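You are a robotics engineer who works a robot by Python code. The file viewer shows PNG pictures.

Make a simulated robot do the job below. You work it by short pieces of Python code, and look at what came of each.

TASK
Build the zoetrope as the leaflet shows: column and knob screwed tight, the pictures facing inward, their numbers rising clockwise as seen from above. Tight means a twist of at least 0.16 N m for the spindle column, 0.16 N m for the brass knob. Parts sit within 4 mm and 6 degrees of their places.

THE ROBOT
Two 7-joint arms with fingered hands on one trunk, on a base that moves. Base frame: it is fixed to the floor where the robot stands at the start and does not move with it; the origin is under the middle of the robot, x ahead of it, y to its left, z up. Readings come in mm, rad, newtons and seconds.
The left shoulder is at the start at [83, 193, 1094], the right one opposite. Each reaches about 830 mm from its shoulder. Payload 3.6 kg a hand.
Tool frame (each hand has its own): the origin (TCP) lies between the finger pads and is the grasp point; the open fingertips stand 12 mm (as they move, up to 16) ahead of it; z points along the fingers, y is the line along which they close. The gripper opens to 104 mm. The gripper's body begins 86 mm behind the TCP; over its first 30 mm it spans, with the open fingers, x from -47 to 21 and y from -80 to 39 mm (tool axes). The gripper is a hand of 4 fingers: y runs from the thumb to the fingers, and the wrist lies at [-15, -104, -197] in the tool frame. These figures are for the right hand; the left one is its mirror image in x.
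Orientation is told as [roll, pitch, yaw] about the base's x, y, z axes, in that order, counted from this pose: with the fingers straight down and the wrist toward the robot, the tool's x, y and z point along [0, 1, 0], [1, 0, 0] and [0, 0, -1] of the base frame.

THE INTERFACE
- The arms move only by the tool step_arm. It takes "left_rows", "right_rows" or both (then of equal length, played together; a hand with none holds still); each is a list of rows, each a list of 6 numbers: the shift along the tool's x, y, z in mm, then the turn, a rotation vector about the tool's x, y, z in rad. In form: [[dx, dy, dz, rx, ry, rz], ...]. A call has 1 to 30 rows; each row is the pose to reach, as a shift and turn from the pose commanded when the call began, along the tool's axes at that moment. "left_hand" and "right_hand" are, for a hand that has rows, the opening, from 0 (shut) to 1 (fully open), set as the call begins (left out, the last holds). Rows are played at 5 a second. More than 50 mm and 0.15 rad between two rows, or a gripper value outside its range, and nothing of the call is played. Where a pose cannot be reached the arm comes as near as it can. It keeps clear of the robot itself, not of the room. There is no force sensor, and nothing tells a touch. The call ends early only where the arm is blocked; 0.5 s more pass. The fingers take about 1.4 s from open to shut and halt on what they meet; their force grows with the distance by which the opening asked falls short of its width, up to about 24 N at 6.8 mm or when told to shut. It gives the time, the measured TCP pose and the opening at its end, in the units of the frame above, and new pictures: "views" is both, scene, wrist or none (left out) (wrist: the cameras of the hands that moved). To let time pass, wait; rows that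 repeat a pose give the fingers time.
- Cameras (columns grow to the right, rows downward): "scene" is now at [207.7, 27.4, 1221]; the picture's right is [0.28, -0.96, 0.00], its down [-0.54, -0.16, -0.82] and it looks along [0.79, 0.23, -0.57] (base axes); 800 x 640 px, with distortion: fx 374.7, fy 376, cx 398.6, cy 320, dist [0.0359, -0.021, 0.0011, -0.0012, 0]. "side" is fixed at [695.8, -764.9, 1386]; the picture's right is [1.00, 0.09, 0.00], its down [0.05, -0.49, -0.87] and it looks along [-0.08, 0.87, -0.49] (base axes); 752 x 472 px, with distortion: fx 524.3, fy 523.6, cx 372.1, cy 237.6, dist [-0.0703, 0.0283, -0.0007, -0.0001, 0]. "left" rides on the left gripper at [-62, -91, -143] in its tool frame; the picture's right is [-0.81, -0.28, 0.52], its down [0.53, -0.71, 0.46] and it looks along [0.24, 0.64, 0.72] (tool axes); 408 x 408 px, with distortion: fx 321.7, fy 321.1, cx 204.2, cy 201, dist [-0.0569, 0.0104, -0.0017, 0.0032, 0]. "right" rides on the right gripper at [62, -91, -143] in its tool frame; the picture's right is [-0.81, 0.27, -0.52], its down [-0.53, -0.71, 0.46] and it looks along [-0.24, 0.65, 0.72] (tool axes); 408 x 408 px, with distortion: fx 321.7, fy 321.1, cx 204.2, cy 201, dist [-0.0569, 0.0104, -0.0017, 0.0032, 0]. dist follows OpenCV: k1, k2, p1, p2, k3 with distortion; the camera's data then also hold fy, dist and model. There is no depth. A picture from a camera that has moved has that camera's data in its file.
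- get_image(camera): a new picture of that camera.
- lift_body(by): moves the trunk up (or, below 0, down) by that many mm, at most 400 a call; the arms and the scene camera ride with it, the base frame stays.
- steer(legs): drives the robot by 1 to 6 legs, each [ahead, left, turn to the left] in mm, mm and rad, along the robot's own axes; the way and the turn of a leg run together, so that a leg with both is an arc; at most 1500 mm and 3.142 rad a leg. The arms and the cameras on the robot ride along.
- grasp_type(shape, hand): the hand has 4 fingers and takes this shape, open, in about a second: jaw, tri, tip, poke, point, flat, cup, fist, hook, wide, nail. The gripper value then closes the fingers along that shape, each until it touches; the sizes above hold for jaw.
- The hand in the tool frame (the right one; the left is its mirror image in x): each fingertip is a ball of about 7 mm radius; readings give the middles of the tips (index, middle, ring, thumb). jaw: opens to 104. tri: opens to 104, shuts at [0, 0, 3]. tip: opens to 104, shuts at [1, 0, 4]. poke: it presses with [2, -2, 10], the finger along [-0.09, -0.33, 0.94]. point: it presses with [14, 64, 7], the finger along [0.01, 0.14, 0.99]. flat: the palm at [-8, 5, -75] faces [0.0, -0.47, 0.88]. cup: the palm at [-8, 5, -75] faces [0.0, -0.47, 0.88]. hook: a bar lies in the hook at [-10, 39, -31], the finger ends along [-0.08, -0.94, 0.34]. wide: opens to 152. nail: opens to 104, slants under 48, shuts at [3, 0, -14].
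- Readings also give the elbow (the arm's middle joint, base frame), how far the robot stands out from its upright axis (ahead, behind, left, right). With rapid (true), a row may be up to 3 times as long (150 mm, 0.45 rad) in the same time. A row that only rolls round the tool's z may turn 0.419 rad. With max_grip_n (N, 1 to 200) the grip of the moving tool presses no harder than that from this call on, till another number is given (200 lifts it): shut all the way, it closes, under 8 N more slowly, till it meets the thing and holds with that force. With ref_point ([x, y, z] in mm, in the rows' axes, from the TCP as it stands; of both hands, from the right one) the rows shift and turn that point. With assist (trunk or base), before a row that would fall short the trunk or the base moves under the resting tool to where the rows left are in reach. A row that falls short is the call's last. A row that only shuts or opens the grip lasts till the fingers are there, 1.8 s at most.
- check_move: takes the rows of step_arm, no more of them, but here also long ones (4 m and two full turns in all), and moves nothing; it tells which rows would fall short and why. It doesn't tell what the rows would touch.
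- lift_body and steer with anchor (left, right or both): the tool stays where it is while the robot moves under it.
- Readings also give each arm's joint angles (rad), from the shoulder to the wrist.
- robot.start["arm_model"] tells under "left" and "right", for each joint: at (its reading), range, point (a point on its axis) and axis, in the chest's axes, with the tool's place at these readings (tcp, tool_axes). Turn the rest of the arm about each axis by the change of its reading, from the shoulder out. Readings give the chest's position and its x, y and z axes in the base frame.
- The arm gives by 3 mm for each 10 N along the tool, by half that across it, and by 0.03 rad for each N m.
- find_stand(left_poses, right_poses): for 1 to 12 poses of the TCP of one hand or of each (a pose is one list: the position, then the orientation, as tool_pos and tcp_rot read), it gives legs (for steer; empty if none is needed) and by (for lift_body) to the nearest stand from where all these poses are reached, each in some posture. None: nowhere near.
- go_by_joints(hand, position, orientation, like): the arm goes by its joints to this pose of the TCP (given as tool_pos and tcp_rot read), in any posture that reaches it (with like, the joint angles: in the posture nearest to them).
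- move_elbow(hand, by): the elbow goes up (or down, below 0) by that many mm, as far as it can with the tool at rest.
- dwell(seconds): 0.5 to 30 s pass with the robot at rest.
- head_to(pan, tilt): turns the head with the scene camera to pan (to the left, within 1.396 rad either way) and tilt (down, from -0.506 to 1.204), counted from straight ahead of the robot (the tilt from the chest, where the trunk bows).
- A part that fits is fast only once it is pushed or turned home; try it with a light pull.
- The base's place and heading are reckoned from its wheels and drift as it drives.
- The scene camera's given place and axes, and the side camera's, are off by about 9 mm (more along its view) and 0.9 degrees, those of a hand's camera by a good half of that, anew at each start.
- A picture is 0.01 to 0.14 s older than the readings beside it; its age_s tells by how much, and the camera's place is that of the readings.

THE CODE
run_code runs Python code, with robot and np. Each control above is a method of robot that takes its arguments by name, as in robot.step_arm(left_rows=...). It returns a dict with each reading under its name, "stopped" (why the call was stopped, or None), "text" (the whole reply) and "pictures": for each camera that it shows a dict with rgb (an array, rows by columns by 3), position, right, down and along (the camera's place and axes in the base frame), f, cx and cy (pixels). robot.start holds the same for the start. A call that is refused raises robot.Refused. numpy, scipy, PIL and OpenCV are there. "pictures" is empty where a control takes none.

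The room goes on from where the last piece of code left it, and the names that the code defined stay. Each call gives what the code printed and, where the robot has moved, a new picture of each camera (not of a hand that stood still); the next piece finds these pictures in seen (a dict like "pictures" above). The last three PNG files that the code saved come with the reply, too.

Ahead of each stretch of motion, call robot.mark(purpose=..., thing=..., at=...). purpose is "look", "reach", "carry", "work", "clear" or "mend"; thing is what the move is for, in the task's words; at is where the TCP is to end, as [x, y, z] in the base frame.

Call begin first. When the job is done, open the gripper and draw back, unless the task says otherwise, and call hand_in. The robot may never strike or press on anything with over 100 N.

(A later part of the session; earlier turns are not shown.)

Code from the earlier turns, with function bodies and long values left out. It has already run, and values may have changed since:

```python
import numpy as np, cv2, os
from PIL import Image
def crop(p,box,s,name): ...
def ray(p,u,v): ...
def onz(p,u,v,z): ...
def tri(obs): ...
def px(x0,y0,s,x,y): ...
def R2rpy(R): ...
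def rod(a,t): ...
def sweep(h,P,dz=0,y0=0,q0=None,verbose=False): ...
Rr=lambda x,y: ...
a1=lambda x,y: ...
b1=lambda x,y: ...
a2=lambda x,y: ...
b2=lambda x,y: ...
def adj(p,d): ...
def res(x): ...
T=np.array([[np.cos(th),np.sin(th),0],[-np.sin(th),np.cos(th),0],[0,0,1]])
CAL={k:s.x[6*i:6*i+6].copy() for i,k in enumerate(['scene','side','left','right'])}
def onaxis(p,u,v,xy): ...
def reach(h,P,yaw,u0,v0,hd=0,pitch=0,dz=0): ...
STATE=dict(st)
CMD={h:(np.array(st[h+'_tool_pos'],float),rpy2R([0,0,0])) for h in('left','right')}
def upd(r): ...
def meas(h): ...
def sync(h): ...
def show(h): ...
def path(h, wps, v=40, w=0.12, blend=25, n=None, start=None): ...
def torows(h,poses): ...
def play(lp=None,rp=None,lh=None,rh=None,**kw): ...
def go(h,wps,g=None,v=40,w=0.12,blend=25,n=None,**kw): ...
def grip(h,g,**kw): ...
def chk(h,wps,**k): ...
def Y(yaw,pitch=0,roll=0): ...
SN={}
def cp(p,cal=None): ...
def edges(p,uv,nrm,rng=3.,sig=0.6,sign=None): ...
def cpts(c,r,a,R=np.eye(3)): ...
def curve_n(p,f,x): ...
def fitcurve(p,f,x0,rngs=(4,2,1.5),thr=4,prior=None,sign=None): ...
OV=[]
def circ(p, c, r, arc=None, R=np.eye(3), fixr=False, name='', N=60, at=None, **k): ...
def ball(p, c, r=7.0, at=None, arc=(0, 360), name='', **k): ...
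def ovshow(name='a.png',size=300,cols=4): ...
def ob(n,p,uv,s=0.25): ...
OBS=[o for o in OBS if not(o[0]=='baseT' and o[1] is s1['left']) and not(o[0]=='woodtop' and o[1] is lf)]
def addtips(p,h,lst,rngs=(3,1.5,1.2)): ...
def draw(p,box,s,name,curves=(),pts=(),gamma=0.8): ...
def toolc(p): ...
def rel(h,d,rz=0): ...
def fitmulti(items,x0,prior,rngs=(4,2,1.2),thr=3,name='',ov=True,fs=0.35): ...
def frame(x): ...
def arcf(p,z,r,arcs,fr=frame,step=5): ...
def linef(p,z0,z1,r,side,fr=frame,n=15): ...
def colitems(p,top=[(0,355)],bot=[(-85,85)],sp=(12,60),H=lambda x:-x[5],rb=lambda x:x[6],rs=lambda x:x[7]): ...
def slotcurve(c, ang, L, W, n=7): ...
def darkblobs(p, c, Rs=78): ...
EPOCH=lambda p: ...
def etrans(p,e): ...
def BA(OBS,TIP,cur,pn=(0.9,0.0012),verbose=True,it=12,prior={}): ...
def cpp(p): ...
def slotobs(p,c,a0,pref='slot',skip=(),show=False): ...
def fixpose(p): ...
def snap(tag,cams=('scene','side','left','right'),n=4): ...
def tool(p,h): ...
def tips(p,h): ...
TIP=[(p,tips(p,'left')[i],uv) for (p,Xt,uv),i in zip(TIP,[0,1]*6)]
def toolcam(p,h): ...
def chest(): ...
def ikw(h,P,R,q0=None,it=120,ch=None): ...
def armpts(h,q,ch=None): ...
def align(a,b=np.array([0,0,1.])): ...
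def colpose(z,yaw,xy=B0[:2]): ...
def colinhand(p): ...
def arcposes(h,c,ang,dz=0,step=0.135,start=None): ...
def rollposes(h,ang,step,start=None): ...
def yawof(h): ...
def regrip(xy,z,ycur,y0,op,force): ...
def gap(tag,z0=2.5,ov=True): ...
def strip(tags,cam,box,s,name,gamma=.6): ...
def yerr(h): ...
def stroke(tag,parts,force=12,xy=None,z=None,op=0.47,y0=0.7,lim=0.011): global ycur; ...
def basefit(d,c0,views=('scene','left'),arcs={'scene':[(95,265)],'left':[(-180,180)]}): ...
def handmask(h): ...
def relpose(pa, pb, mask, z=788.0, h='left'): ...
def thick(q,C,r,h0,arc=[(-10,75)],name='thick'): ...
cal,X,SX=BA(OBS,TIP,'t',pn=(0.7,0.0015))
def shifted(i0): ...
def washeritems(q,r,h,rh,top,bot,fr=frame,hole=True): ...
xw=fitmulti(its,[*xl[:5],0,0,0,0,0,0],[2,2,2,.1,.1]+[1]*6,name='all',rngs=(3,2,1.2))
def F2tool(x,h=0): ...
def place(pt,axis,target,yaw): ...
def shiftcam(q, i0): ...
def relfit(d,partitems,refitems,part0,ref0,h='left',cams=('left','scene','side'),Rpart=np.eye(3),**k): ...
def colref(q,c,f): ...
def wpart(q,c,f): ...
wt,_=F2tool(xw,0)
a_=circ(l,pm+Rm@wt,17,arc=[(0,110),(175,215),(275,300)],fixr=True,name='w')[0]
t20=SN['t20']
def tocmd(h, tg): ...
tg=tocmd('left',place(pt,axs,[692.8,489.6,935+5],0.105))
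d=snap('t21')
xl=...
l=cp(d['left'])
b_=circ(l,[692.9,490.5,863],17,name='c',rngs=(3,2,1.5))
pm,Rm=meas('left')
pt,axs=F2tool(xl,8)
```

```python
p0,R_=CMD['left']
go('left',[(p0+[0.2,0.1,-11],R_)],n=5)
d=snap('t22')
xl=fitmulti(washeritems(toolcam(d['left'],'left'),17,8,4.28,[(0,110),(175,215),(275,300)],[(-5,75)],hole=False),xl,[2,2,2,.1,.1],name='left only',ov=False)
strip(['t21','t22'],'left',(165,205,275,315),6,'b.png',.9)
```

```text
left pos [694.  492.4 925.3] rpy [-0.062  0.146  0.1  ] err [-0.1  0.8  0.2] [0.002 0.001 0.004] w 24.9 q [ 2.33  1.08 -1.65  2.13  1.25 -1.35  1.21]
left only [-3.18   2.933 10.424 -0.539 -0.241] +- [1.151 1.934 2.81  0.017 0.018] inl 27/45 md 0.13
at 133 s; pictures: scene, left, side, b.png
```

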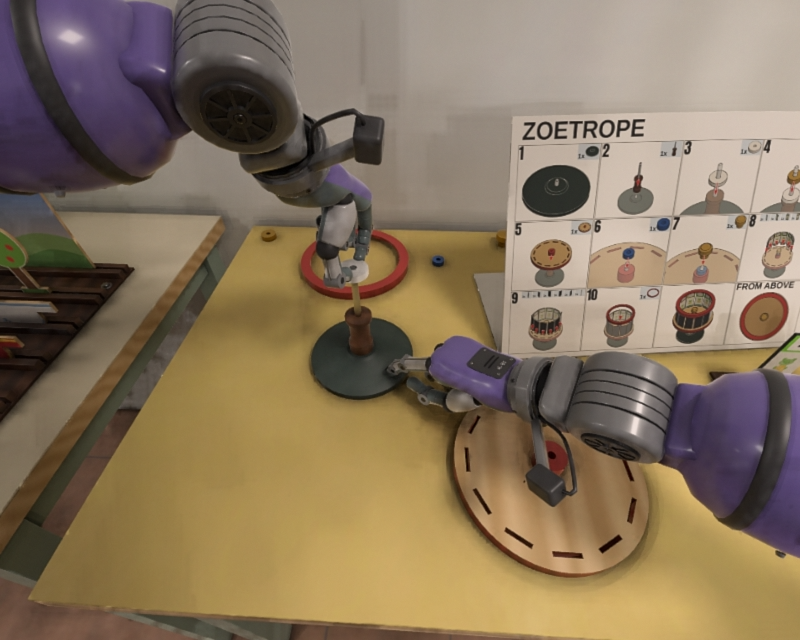

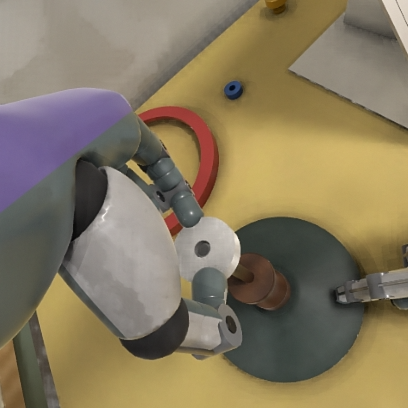

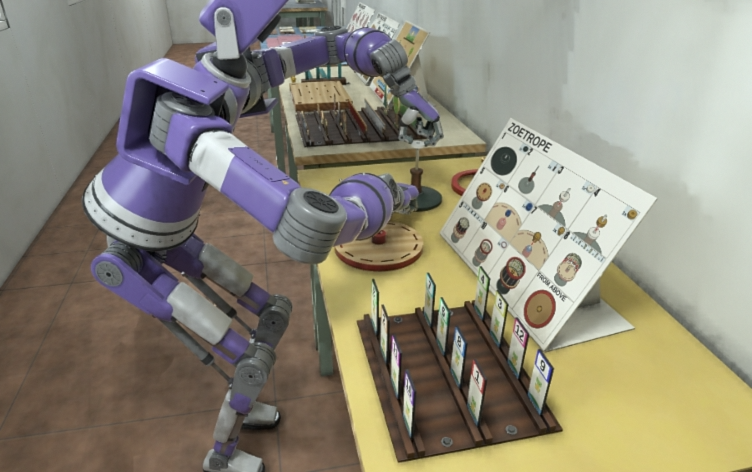

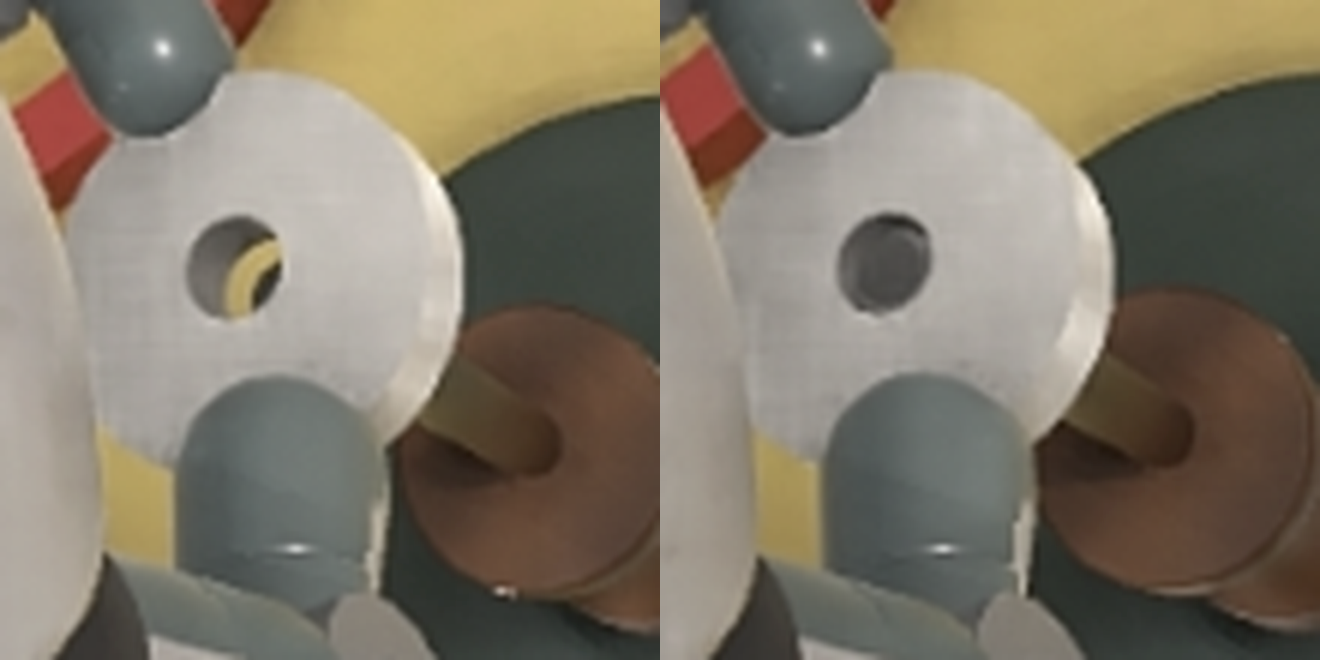

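```python
p0,R_=CMD['left']
go('left',[(p0+[0,0,-14],R_)],n=3)
robot.mark(purpose='clear',thing='white washer',at=[693,492,960])
grip('left',0.42);print(STATE['left_fingertips'])
d=snap('t23');crop(d['left'],(150,190,330,370),5,'a.png');crop(d['right'],(190,0,380,190),4.5,'b.png')
```

```text
left pos [693.7 489.4 912.6] rpy [-0.062  0.146  0.1  ] err [-0.4 -2.2  1.5] [0.002 0.001 0.004] w 25.0 q [ 2.3   1.08 -1.66  2.14  1.21 -1.33  1.23]
left pos [693.1 490.7 910.7] rpy [-0.062  0.144  0.1  ] err [-1.  -0.9 -0.4] [ 0.002 -0.001  0.004] w 43.7 q [ 2.3   1.08 -1.66  2.13  1.21 -1.33  1.22]
[[-0.6, 28.7, -14.7], [9.3, -3.0, -48.0], [24.9, -7.2, -55.2], [-1.0, -29.8, -14.8]]
at 136 s; pictures: scene, left, side, a.png, b.png
```

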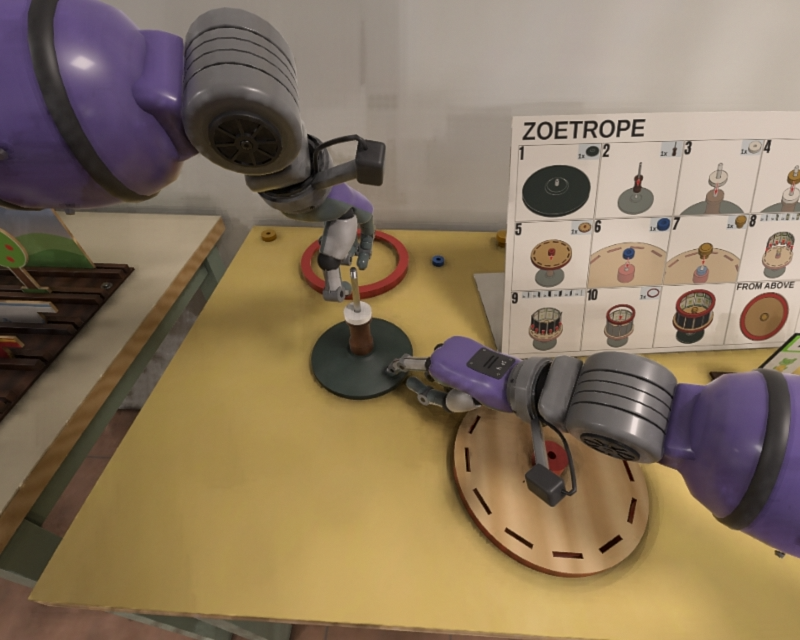

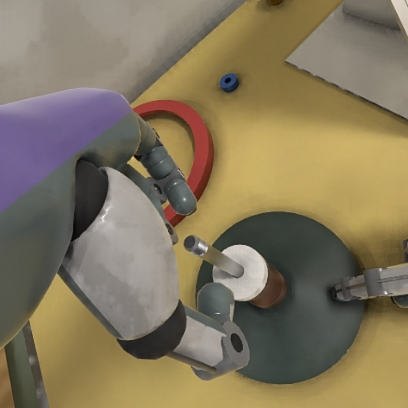

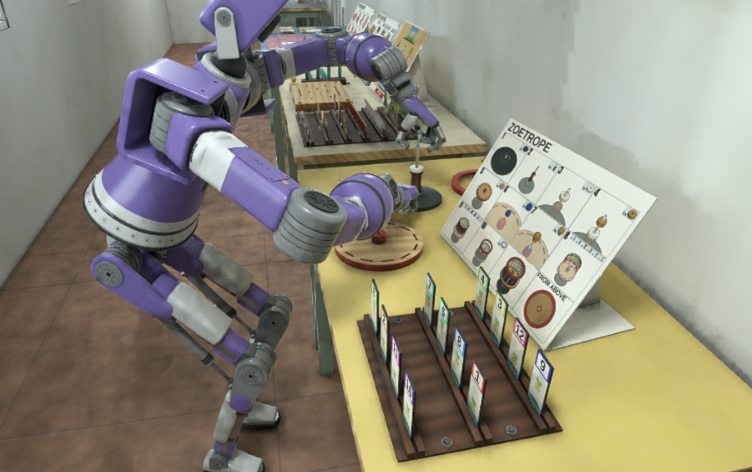

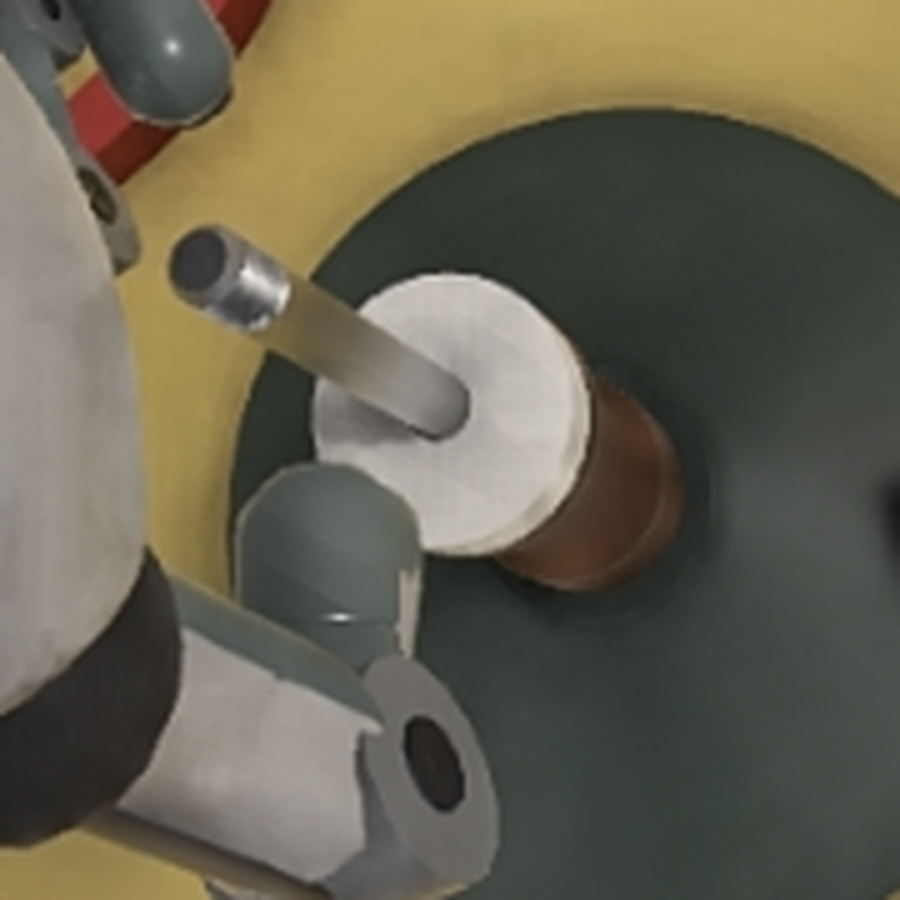

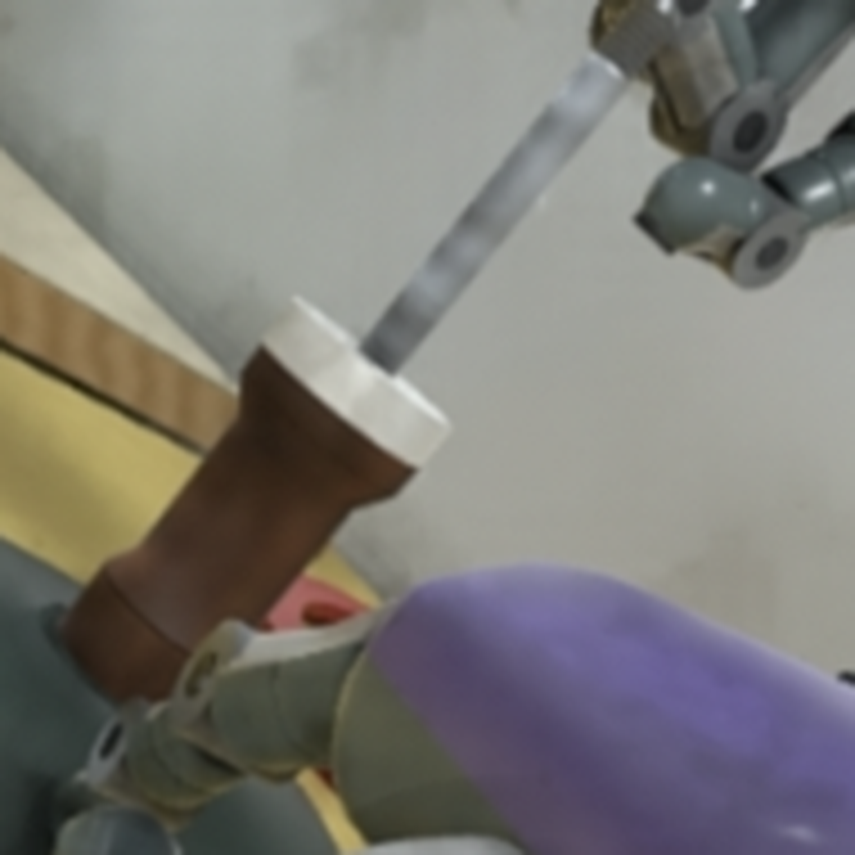

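```python
for t_,c,box in [('t18','left',(70,45,115,90)),('t19','left',(85,55,130,100)),('t20','scene',(253,220,283,250)),('t20','left',(275,12,320,57)),('t21','left',(255,-5,300,40)),('t20','scene',(488,222,518,252))]:
    p=SN[t_][c];im=np.array(Image.fromarray(p['rgb']).crop(box).resize((450,450),Image.BICUBIC));OV.append(im)
Image.fromarray((255*(np.vstack([np.hstack(OV[:3]),np.hstack(OV[3:])])/255.)**.75).astype(np.uint8)).save('a.png');OV.clear()
```

```text
at 136 s; pictures: a.png
```

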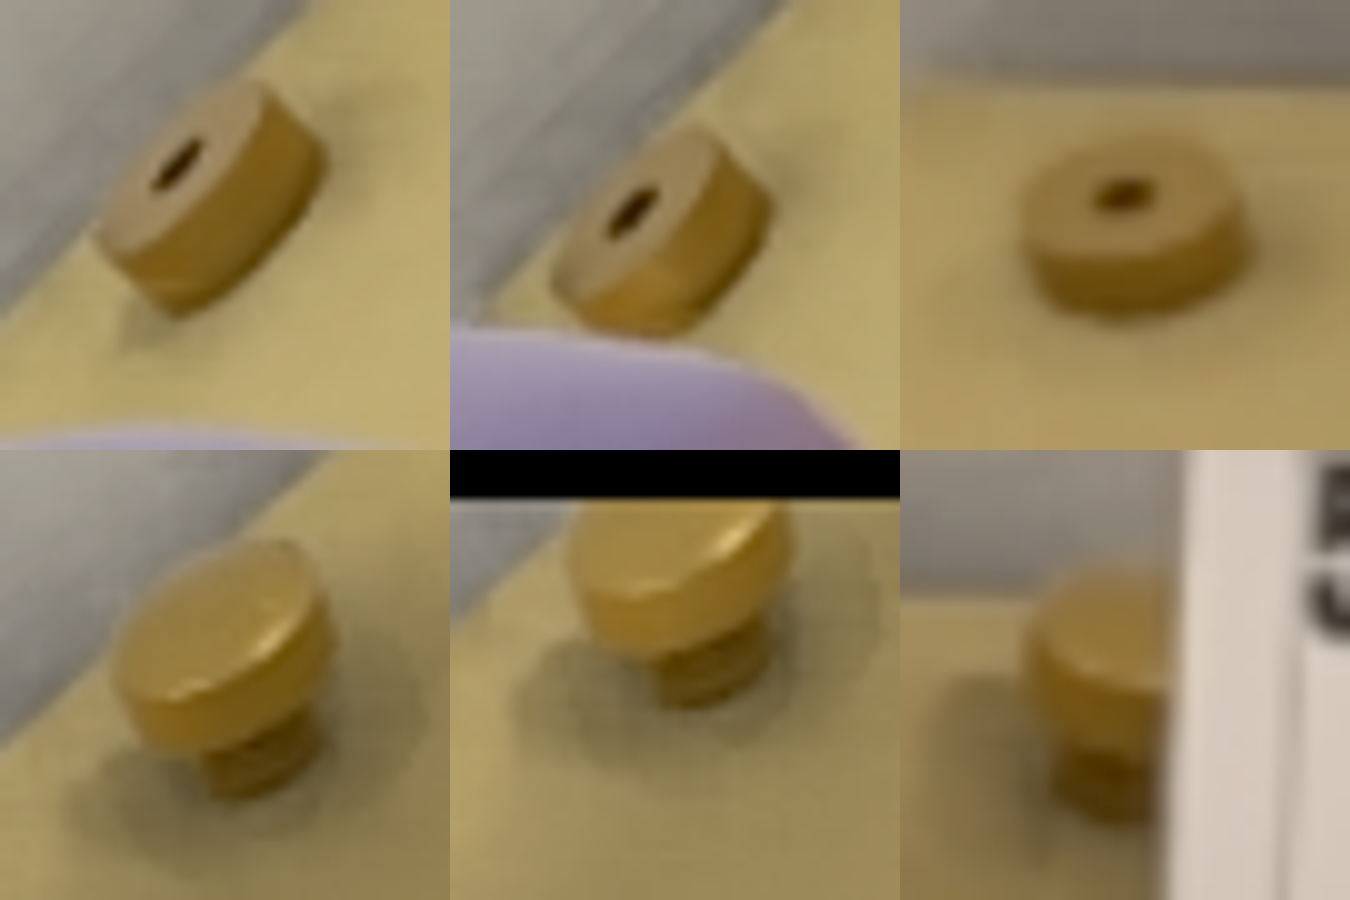

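```python
o=[(cp(SN['t18']['left']),*px(70,45,10,178,167)),(cp(SN['t19']['left']),*px(85,55,10,183,213)),(cp(SN['t20']['scene']),*px(253,220,15,225,196))]
Xb,e=tri(o);print(Xb,e,T@Xb)
q=o[0][0];C,r_,uv=circ(q,Xb,15,name='brass',rngs=(1.5,1.2));thick(q,C,r_,12,[(-70,70)])
ok=[(cp(SN['t20']['left']),*px(275,12,10,222,172)),(cp(SN['t20']['scene']),*px(488,222,15,228,178))];Xk,e=tri(ok);print(Xk,e,T@Xk)
print(onz(ok[0][0],*px(275,12,10,262,315),780),T@X['lfTL'],T@X['lfBL'],T@onz(ok[0][0],310,97,781),T@onz(ok[0][0],200,105,780))
ovshow('a.png')
p0,R_=CMD['left']
for yaw,pit in((0.3,0),(0.3,-0.1)):
    chk('left',[(p0+[0,10,50],R_),([Xb[0]-20,Xb[1]-20,880],Y(yaw,pit)),([Xb[0],Xb[1],783],Y(yaw,pit))]);print(ikw('left',[Xb[0],Xb[1],783],Y(yaw,pit)))
```

```text
[903.798 784.863 790.62 ] [array([ 0.1, -0.4]), array([0. , 0.5]), array([-0., -0.])] [1100.617  470.64   790.62 ]
brass left t18 [903.12 784.66 790.62] r 13.88 px [87.49 60.94] inl 53/60 md 0.09
thick [9.968] +- [0.117] inl 29/29 md 0.02
[1019.728  354.988  813.853] [array([0.1, 0.4]), array([ 0.1, -0.2])] [1079.44    25.911  813.853]
[1036.056  353.263  780.   ] [ 960.443   77.342 1044.375] [813.106  62.457 781.765] [1002.058   81.362  781.   ] [1149.226  180.794  780.   ]
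every row is in reach
left fingertips at the last pose, as now bent (base frame): [[930.0, 793.0, 798.0], [897.0, 793.0, 832.0], [888.0, 807.0, 840.0], [874.0, 776.0, 799.0]]
(array([ 1.882,  0.631, -1.335,  0.326,  1.454, -0.756, -0.041]), np.float64(10.231745985168187))
every row is in reach
left fingertips at the last pose, as now bent (base frame): [[929.0, 793.0, 801.0], [892.0, 792.0, 832.0], [883.0, 806.0, 839.0], [873.0, 775.0, 796.0]]
(array([ 1.909,  0.775, -1.591,  0.604,  1.488, -0.588,  0.202]), np.float64(0.01416635945906584))
at 136 s; pictures: scene, side, a.png
```

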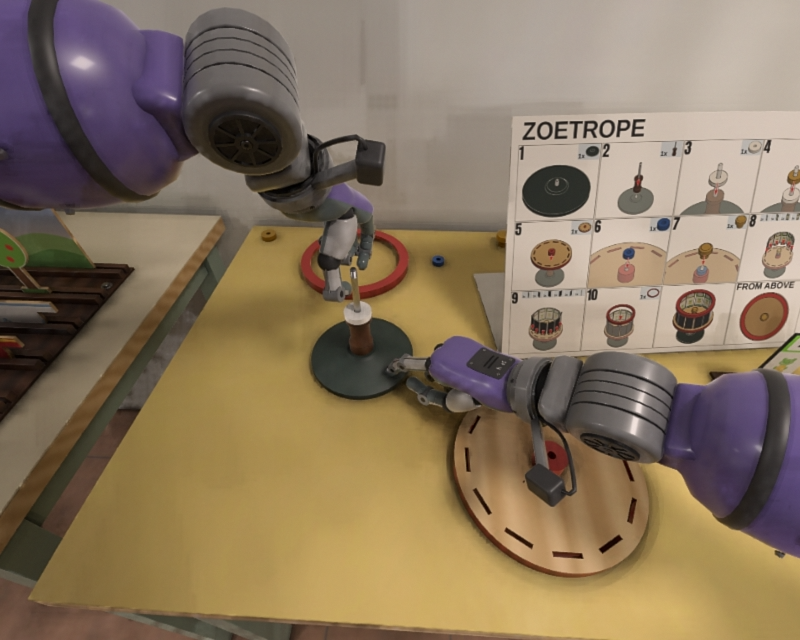

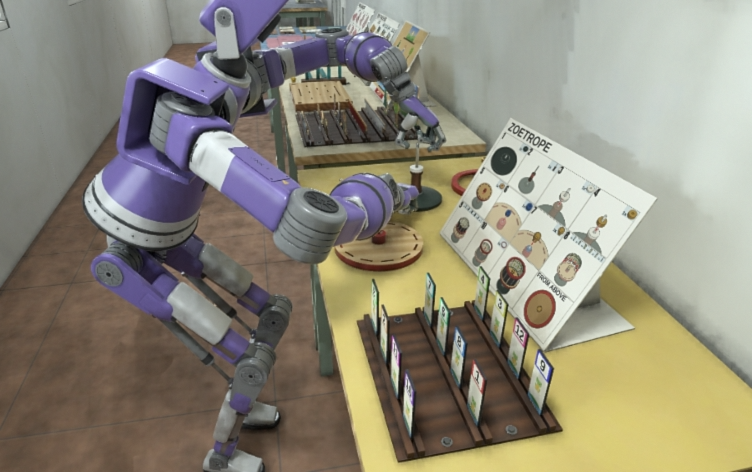

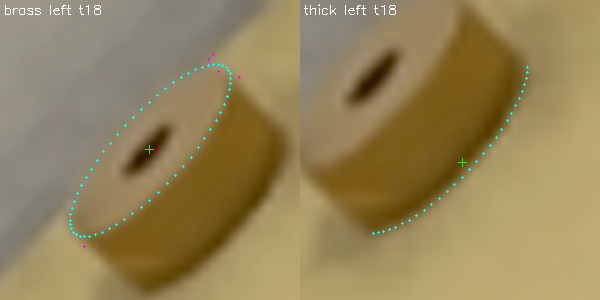

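```python
q=cp(SN['t20']['scene']);crop(q,(60,190,300,460),4,'a.png')
for u,v in[(125,409),(140,409)]: print('floor',T@onz(q,u,v,0))
for u,v in[(250,226),(330,228),(480,231)]: print('edge',T@onz(q,u,v,780))
q=cp(SN['t20']['side']);crop(q,(560,200,752,472),3.5,'b.png')
for u,v in[(620,268),(700,345),(750,393)]: print('edge side',T@onz(q,u,v,780))
crop(SN['s0']['scene'],(590,200,700,300),8,'c.png')
```

```text
floor [1169.447 1202.921    0.   ]
floor [1171.264 1149.693    0.   ]
edge [1139.158  520.046  780.   ]
edge [1139.06   357.259  780.   ]
edge [1139.643   55.472  780.   ]
edge side [1139.862 -156.864  780.   ]
edge side [1127.959 -402.885  780.   ]
edge side [1122.849 -515.498  780.   ]
at 136 s; pictures: a.png, b.png, c.png
```

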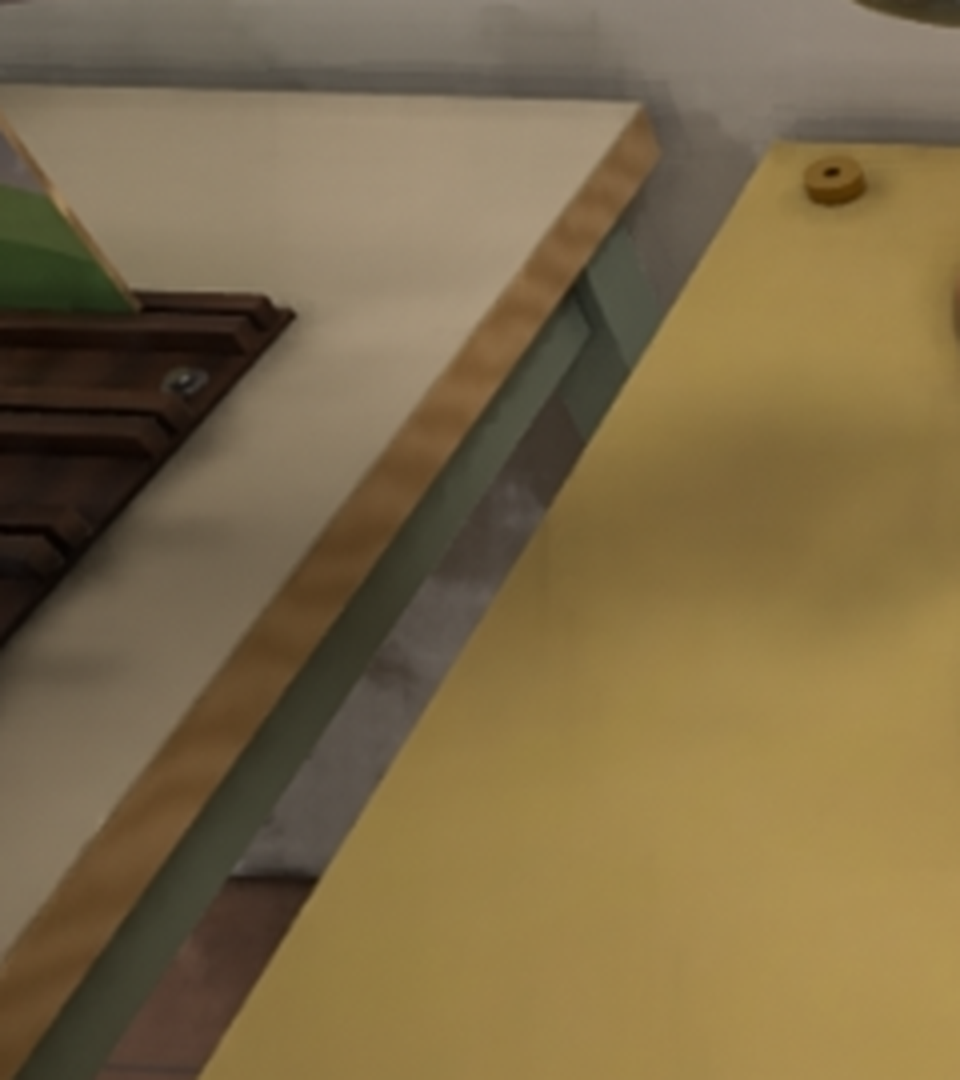

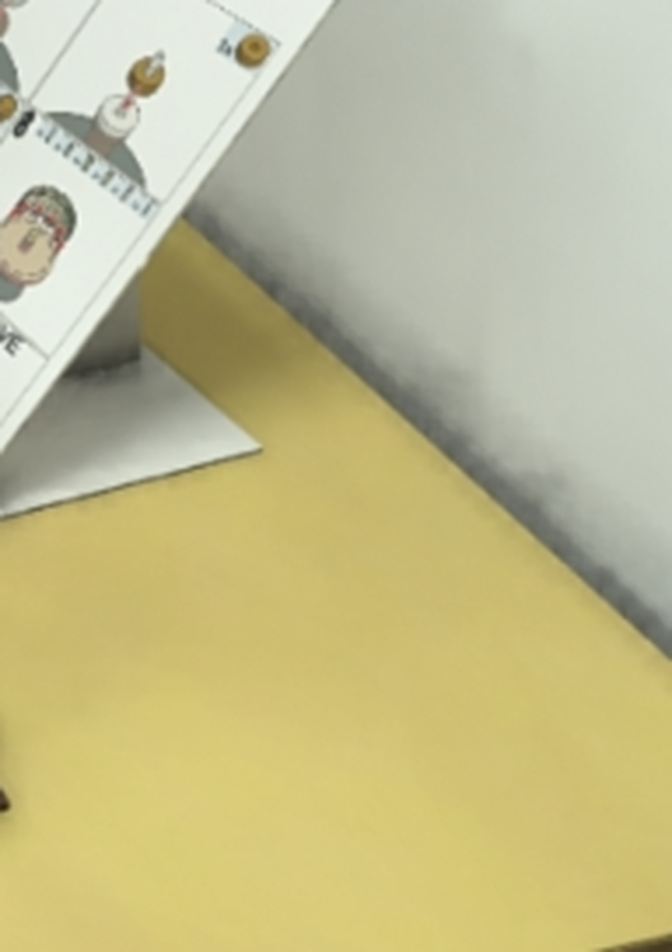

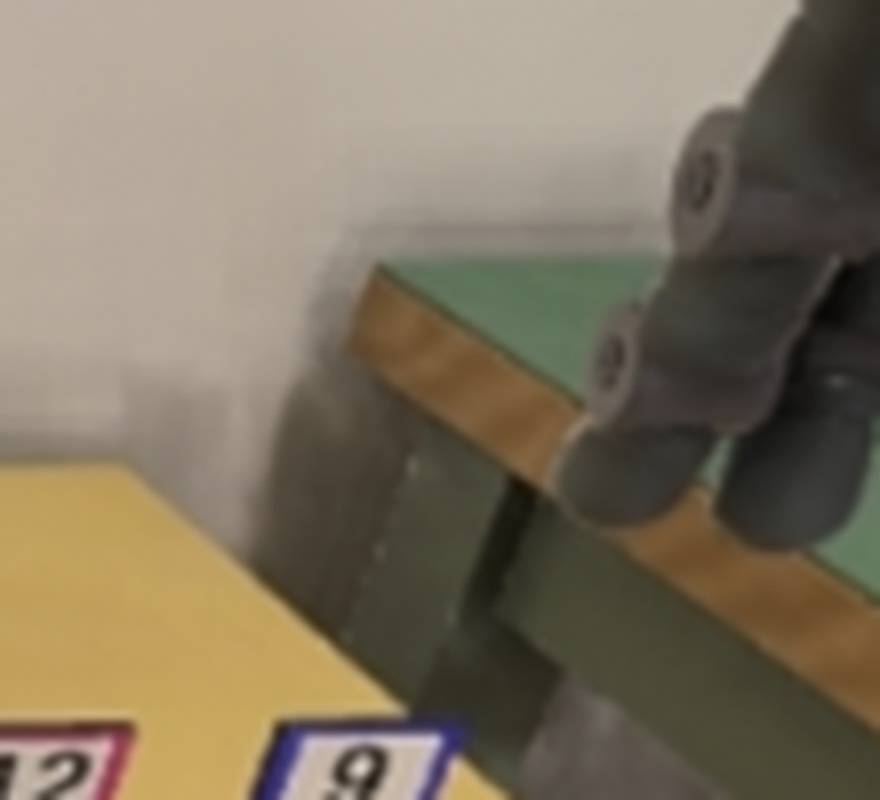

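```python
q=cp(SN['t20']['side']);crop(q,(70,120,350,472),3.2,'a.png')
rb=np.array(STATE['robot x, y, heading'])
def ony(q,u,v,y):
    d=ray(q,u,v);o=q['position'];return o+d*(rb[1]+y-o[1])/d[1]-[rb[0],rb[1],0]
for n,u,v,y in [('waist front',197,215,0),('Lthigh top',203,243,110),('Lthigh',243,265,110),('Lknee',291,308,110),('Rthigh',175,285,-110),('Rthigh2',228,320,-110),('Rknee',277,355,-110),('Ltoe',279,412,130),('Rtoe',263,460,-130),('chest',243,100,0)]:
    print(n,ony(q,u,v,y).round(0))
q=cp(SN['t20']['scene'])
for u,v in[(28,599),(400,625)]: print(T@onz(q,u,v,780))
q=cp(SN['s0']['scene'])
for u,v in[(85,488),(185,632),(140,630)]: print(T@onz(q,u,v,0),T@onz(q,u,v,700))
print(T@[rb[0],rb[1],0])
K=np.array([1028,354,803.])
for yaw,pit in((-0.7,0),(-0.7,-0.3),(-0.6,-0.5)):
    print(robot.find_stand(left_poses=[[*K,*R2rpy(Y(yaw,pit))],[903.5,784.8,790,0,0,0.3],[941,452,790,0,0,0]])['text'])
```

```text
waist front [-12.  -0. 811.]
Lthigh top [-64. 110. 666.]
Lthigh [ 40. 110. 603.]
Lknee [162. 110. 465.]
Rthigh [ -44. -110.  684.]
Rthigh2 [  70. -110.  590.]
Rknee [ 180. -110.  490.]
Ltoe [ 80. 130.   7.]
Rtoe [ 107. -130.  104.]
chest [ 133.   -0. 1087.]
[525.992 519.656 780.   ]
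[522.934 190.317 780.   ]
[1024.934 1024.834    0.   ] [556.997 412.184 700.   ]
[603.297 506.285   0.   ] [379.017 193.296 700.   ]
[611.481 624.903   0.   ] [382.472 243.367 700.   ]
[276.653 217.579   0.   ]
legs: [[225.0, 0.0, 0.0]]
by: 0.0
legs: [[150.0, 0.0, 0.0]]
by: -100.0
legs: [[150.0, 0.0, 0.0]]
by: 0.0
at 136 s; pictures: scene, side, a.png
```

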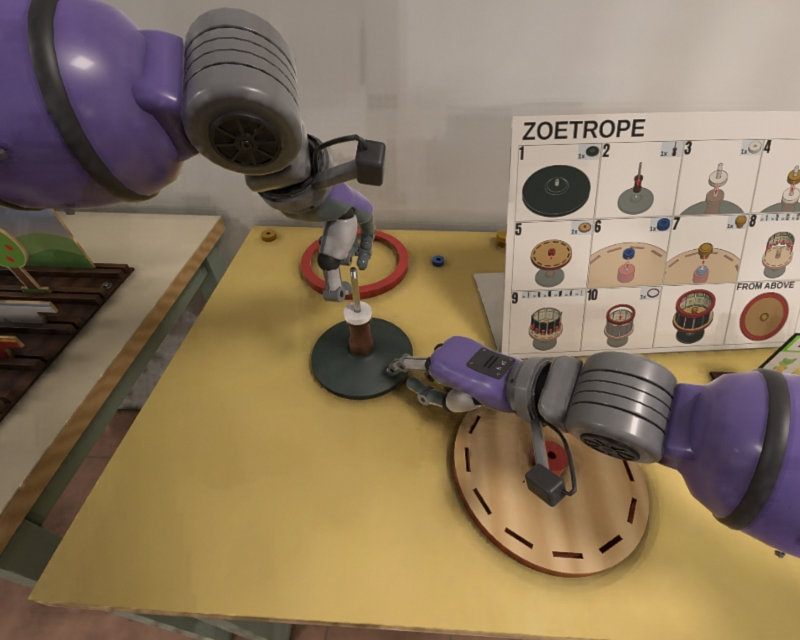

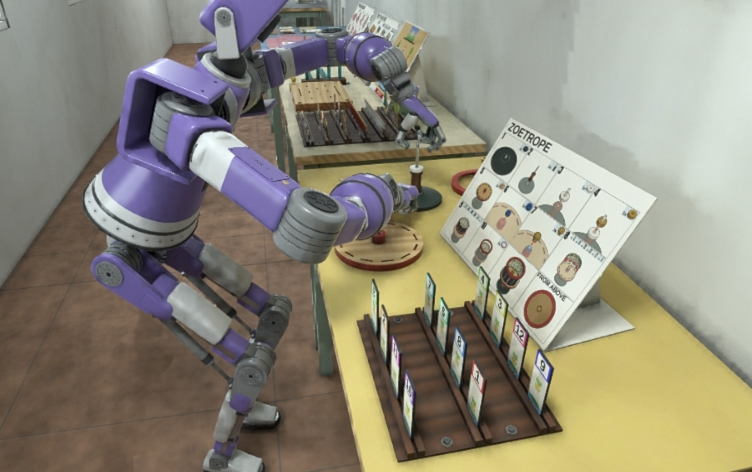

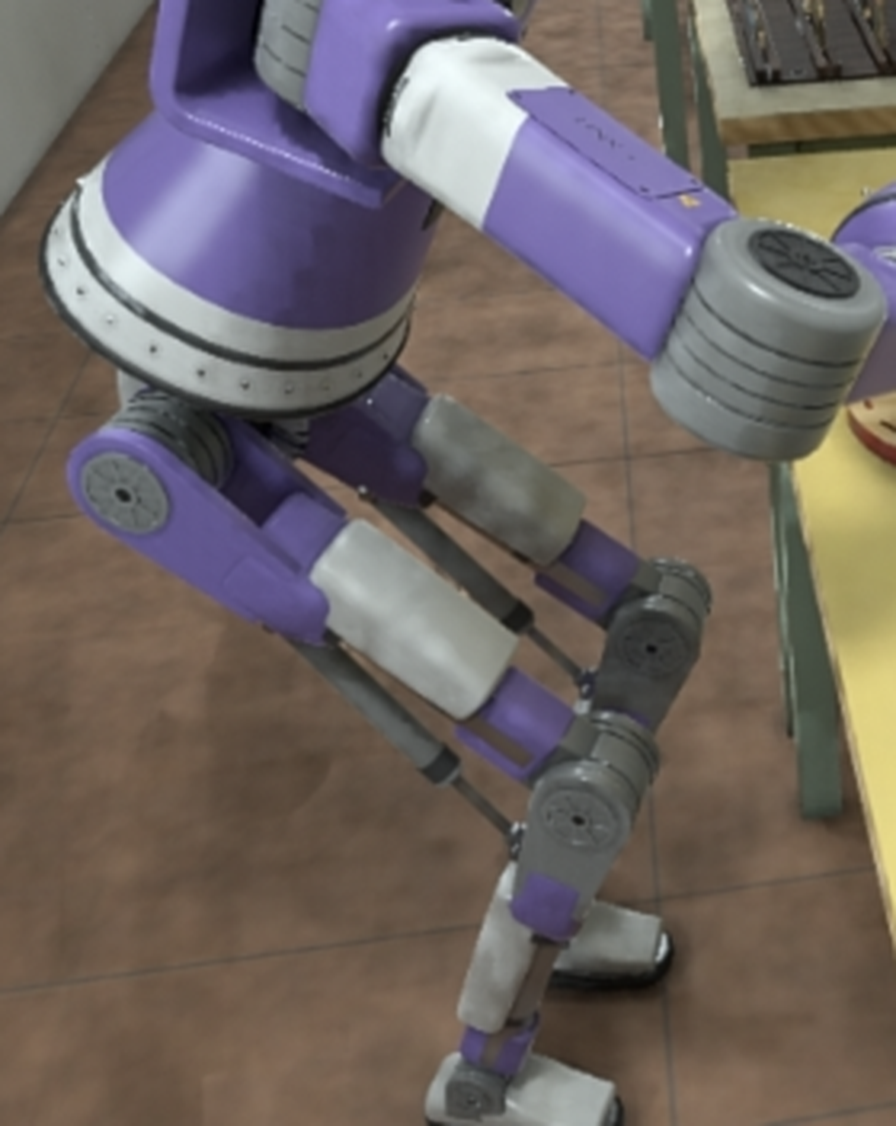

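```python
robot.mark(purpose='reach',thing='brass washer',at=[903.5,784.8,791])
p0,R_=CMD['left'];pr,Rr_=CMD['right'];H0=X['hub'].copy()
lp=path('left',[(p0+[0,0,62],R_),([735,580,950],Y(0.3))],blend=25)
rp=path('right',[(pr+[0,-5,60],Rr_),([H0[0],H0[1],885],Y(0.6))],blend=30)
play(lp=lp,rp=rp)
upd(robot.grasp_type(shape='tri',hand='left'));upd(robot.grasp_type(shape='tri',hand='right'))
go('left',[([880,765,870],Y(0.35)),([903.5,784.8,822],Y(0.35))],g=0.4,blend=25);print(STATE['left_fingertips'],STATE['chest position'],STATE['left_elbow'])
d=snap('t24');crop(d['left'],(100,130,340,370),4,'a.png');crop(d['right'],(0,100,300,400),3,'b.png')
```

```text
left pos [735.6 581.  950.5] rpy [0.005 0.002 0.297] err [0.6 1.  0.5] [ 0.004  0.003 -0.003] w 43.7 q [ 2.35  1.17 -1.63  2.02  1.11 -1.39  1.18]
right pos [621.  239.7 884.3] rpy [-0.004 -0.006  0.596] err [ 3.2 -0.4 -0.7] [ 0.    -0.007 -0.004] w 96.0 q [ 2.04  0.86 -1.5   2.41 -2.18  1.25 -2.1 ]
left pos [903.3 786.3 823.9] rpy [ 0.001 -0.002  0.348] err [-0.2  1.5  1.9] [ 0.002 -0.002 -0.002] w 42.5 q [ 2.02  0.72 -1.58  0.49  1.52 -0.8   0.15]
[[-9.4, 28.1, 4.7], [8.8, 28.4, 3.6], [24.9, -7.2, -55.2], [0.4, -28.9, 3.2]] [262.8, 289.9, 1102.1] [528.8, 669.1, 1058.2]
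at 142 s; pictures: scene, right, left, side, a.png, b.png
```

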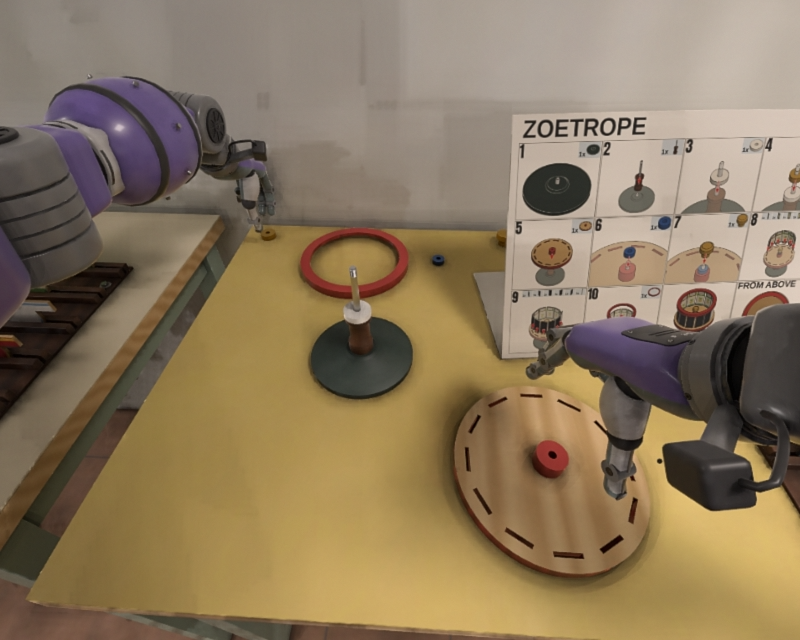

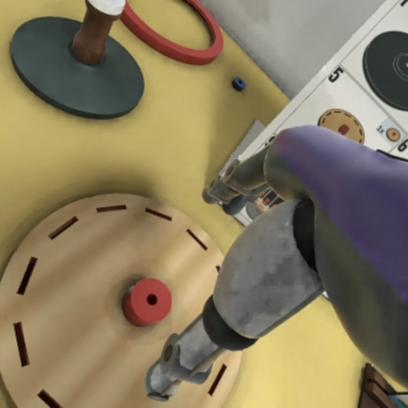

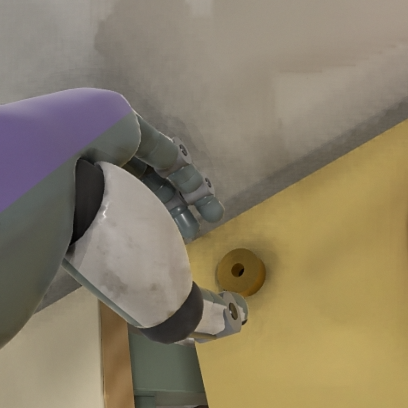

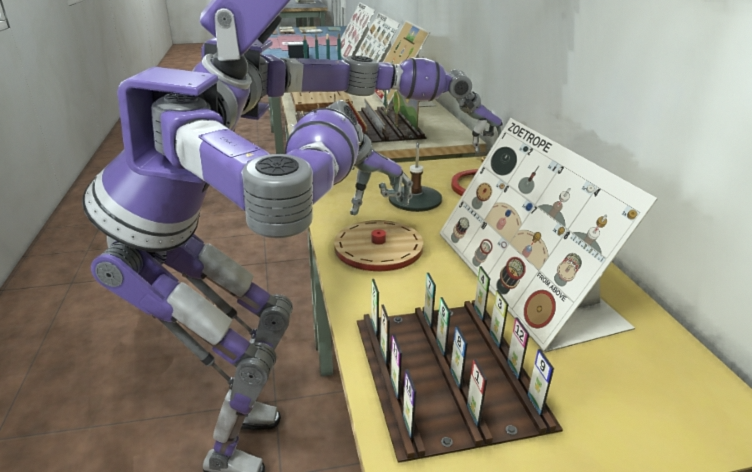

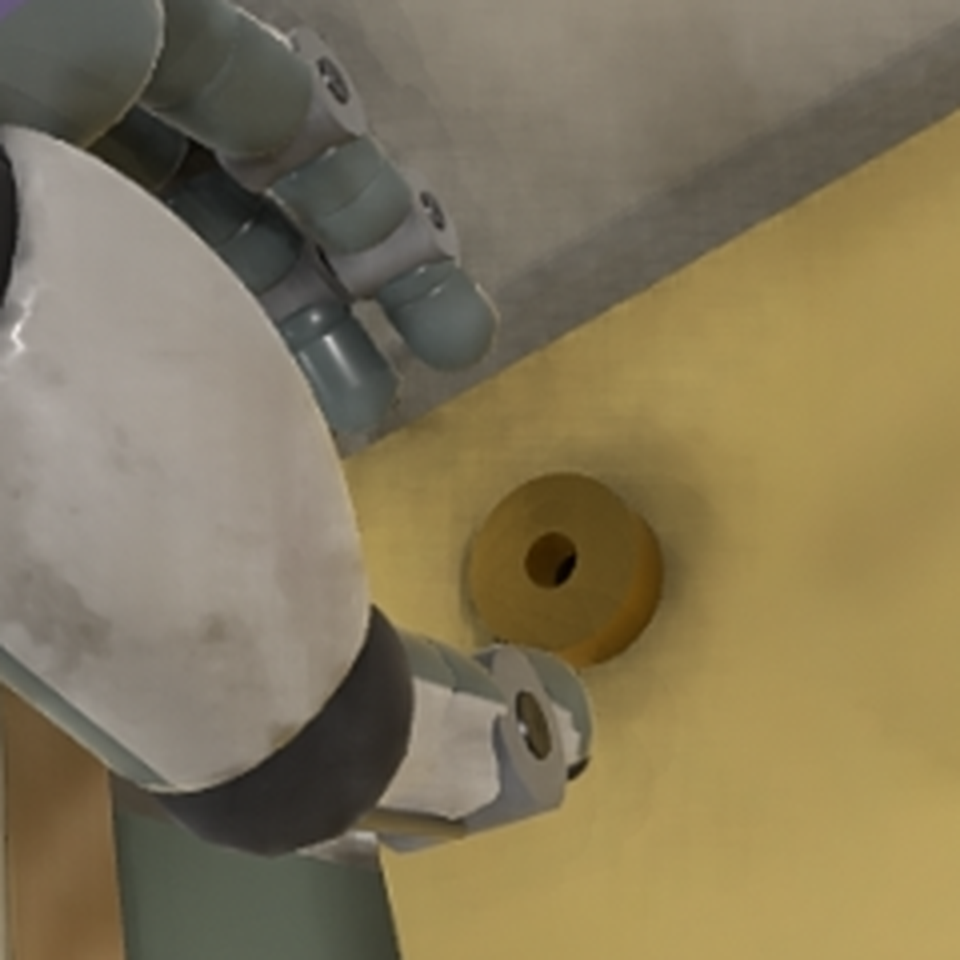

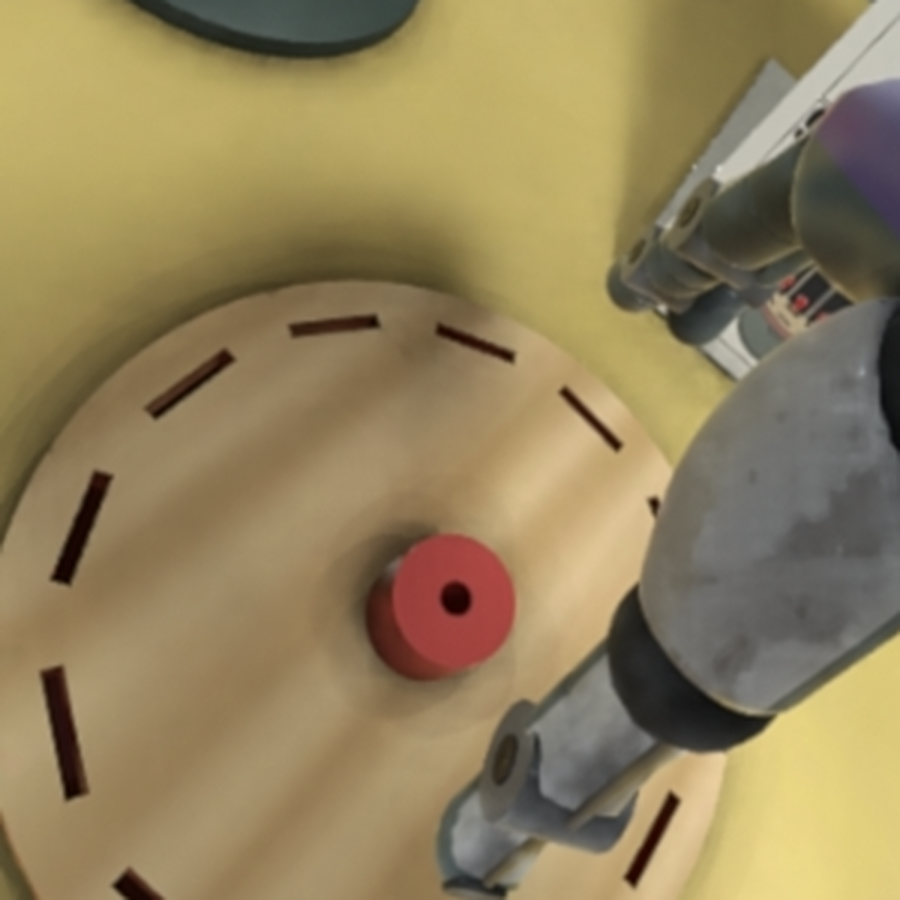

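```python
t24=SN['t24'];l=cp(t24['left']);rq=cp(t24['right'])
print(slotobs(t24['right'],[617.6,240.1,795],np.radians(-12.9)).keys(),slotobs(t24['scene'],[617.6,240.1,795],np.radians(-12.9)).keys())
ob('hub',t24['right'],circ(rq,X['hub'],16,name='hub',rngs=(3,1.5))[2]);ob('hub',t24['scene'],circ(cp(t24['scene']),X['hub'],16,name='hub',rngs=(3,1.5))[2])
ob('blue',t24['right'],circ(rq,X['blue'],11,name='blue',rngs=(3,1.2))[2],0.4)
for p,arc in((t24['right'],[(100,130),(215,262)]),(t24['scene'],[(95,265)])): ob('baseT2',p,circ(cp(p),[692.9,490.6,790.3],70,arc=arc,name='base',rngs=(3,1.5))[2],0.4)
for t_ in('t20','t21'): ob('baseT2',SN[t_]['left'],circ(cp(SN[t_]['left']),[693,490.5,790.3],70,arc=[(-100,180)],name='base')[2],0.4)
C,r_,uv=circ(l,[903.5,784.8,790],4.3,name='hole',at=px(100,130,4,551,559),rngs=(1.5,1.2));ob('brass',t24['left'],uv)
ob('brass',SN['t18']['left'],(87.49,60.94),0.4);ob('brass',SN['t20']['scene'],px(253,220,15,225,196),0.4)
cal,X,SX=BA(OBS,TIP,'t',pn=(0.8,0.0015));CAL.update(cal)
for n in('brass','hub','baseT2','blue'): print(n,X[n].round(1),SX[n].round(1))
l=cp(t24['left']);pm,Rm=meas('left')
xb=fitmulti([arcf(l,0,14,[(80,260)]),arcf(l,0,4.3,[(0,345)],step=15),arcf(l,-10,14,[(0,80)])],[*X['brass'],0,0],[2,2,1,.002,.002],name='brass');print(Rm.T@(xb[:3]-pm))
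ovshow('a.png')
```

```text
dict_keys([10, 6, 1, 5, 2, 4, 3]) dict_keys([9, 8, 7, 0, 6, 1, 5, 2, 4, 3])
hub right t24 [618.6  238.65 815.14] r 15.95 px [151.46 299.11] inl 56/60 md 0.06
hub scene t24 [617.71 240.21 815.14] r 15.96 px [551.99 454.49] inl 60/60 md 0.09
blue right t24 [941.83 450.6  787.7 ] r 10.89 px [239.74  81.95] inl 52/60 md 0.13
base right t24 [694.34 488.69 790.3 ] r 69.60 px [83.68 62.36] inl 14/14 md 0.05
base scene t24 [693.02 490.83 790.3 ] r 69.83 px [361.63 351.64] inl 25/29 md 0.07
base left t20 [692.85 489.58 790.3 ] r 70.17 px [299.16 310.22] inl 40/47 md 0.26
base left t21 [694.11 490.61 790.3 ] r 70.07 px [277.54 293.22] inl 40/47 md 0.18
hole left t24 [906.52 786.97 790.  ] r 4.26 px [237.21 269.56] inl 60/60 md 0.09
rms 0.37 epochs {'s': array([-0.388, -0.183,  0.   ])} worst [('c5R', ('s0', 'scene'), array([-0.7, -0.8])), ('c4R', ('s0', 'scene'), array([-0.2, -1.1])), ('c11L', ('s0', 'side'), array([ 0.6, -0.7])), ('c7R', ('s0', 'scene'), array([-0.1, -0.8]))]
scene [-1.9  2.8 12.9] [7.9 1.6 6.7] +- [0.9 0.9 0.6] [1.7 1.5 1.2]
side [ 1.5  3.9 11.1] [-5.7  0.9 -2. ] +- [2.5 2.2 3.1] [1.7 2.1 3. ]
left [-3.2  4.6 10.5] [-0.6 -5.6 -4.9] +- [0.5 0.5 0.6] [1.7 1.8 1.4]
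right [ 2.1 -3.5 -5.1] [3.  1.8 1.9] +- [0.7 0.7 0.7] [1.9 2.  1.8]
brass [906.7 786.9 789.2] [1.2 1.1 1.4]
hub [617.9 239.8 815.1] [0.6 0.5 0.7]
baseT2 [693.4 490.3 790.1] [0.7 0.7 1.2]
blue [940.8 452.4 787.7] [1.8 0.7 1.4]
brass [906.472 786.876 789.953  -0.     -0.   ] +- [0.278 0.293 0.623 0.003 0.003] inl 75/78 md 0.07
[-0.574  3.11  33.952]
at 142 s; pictures: a.png
```

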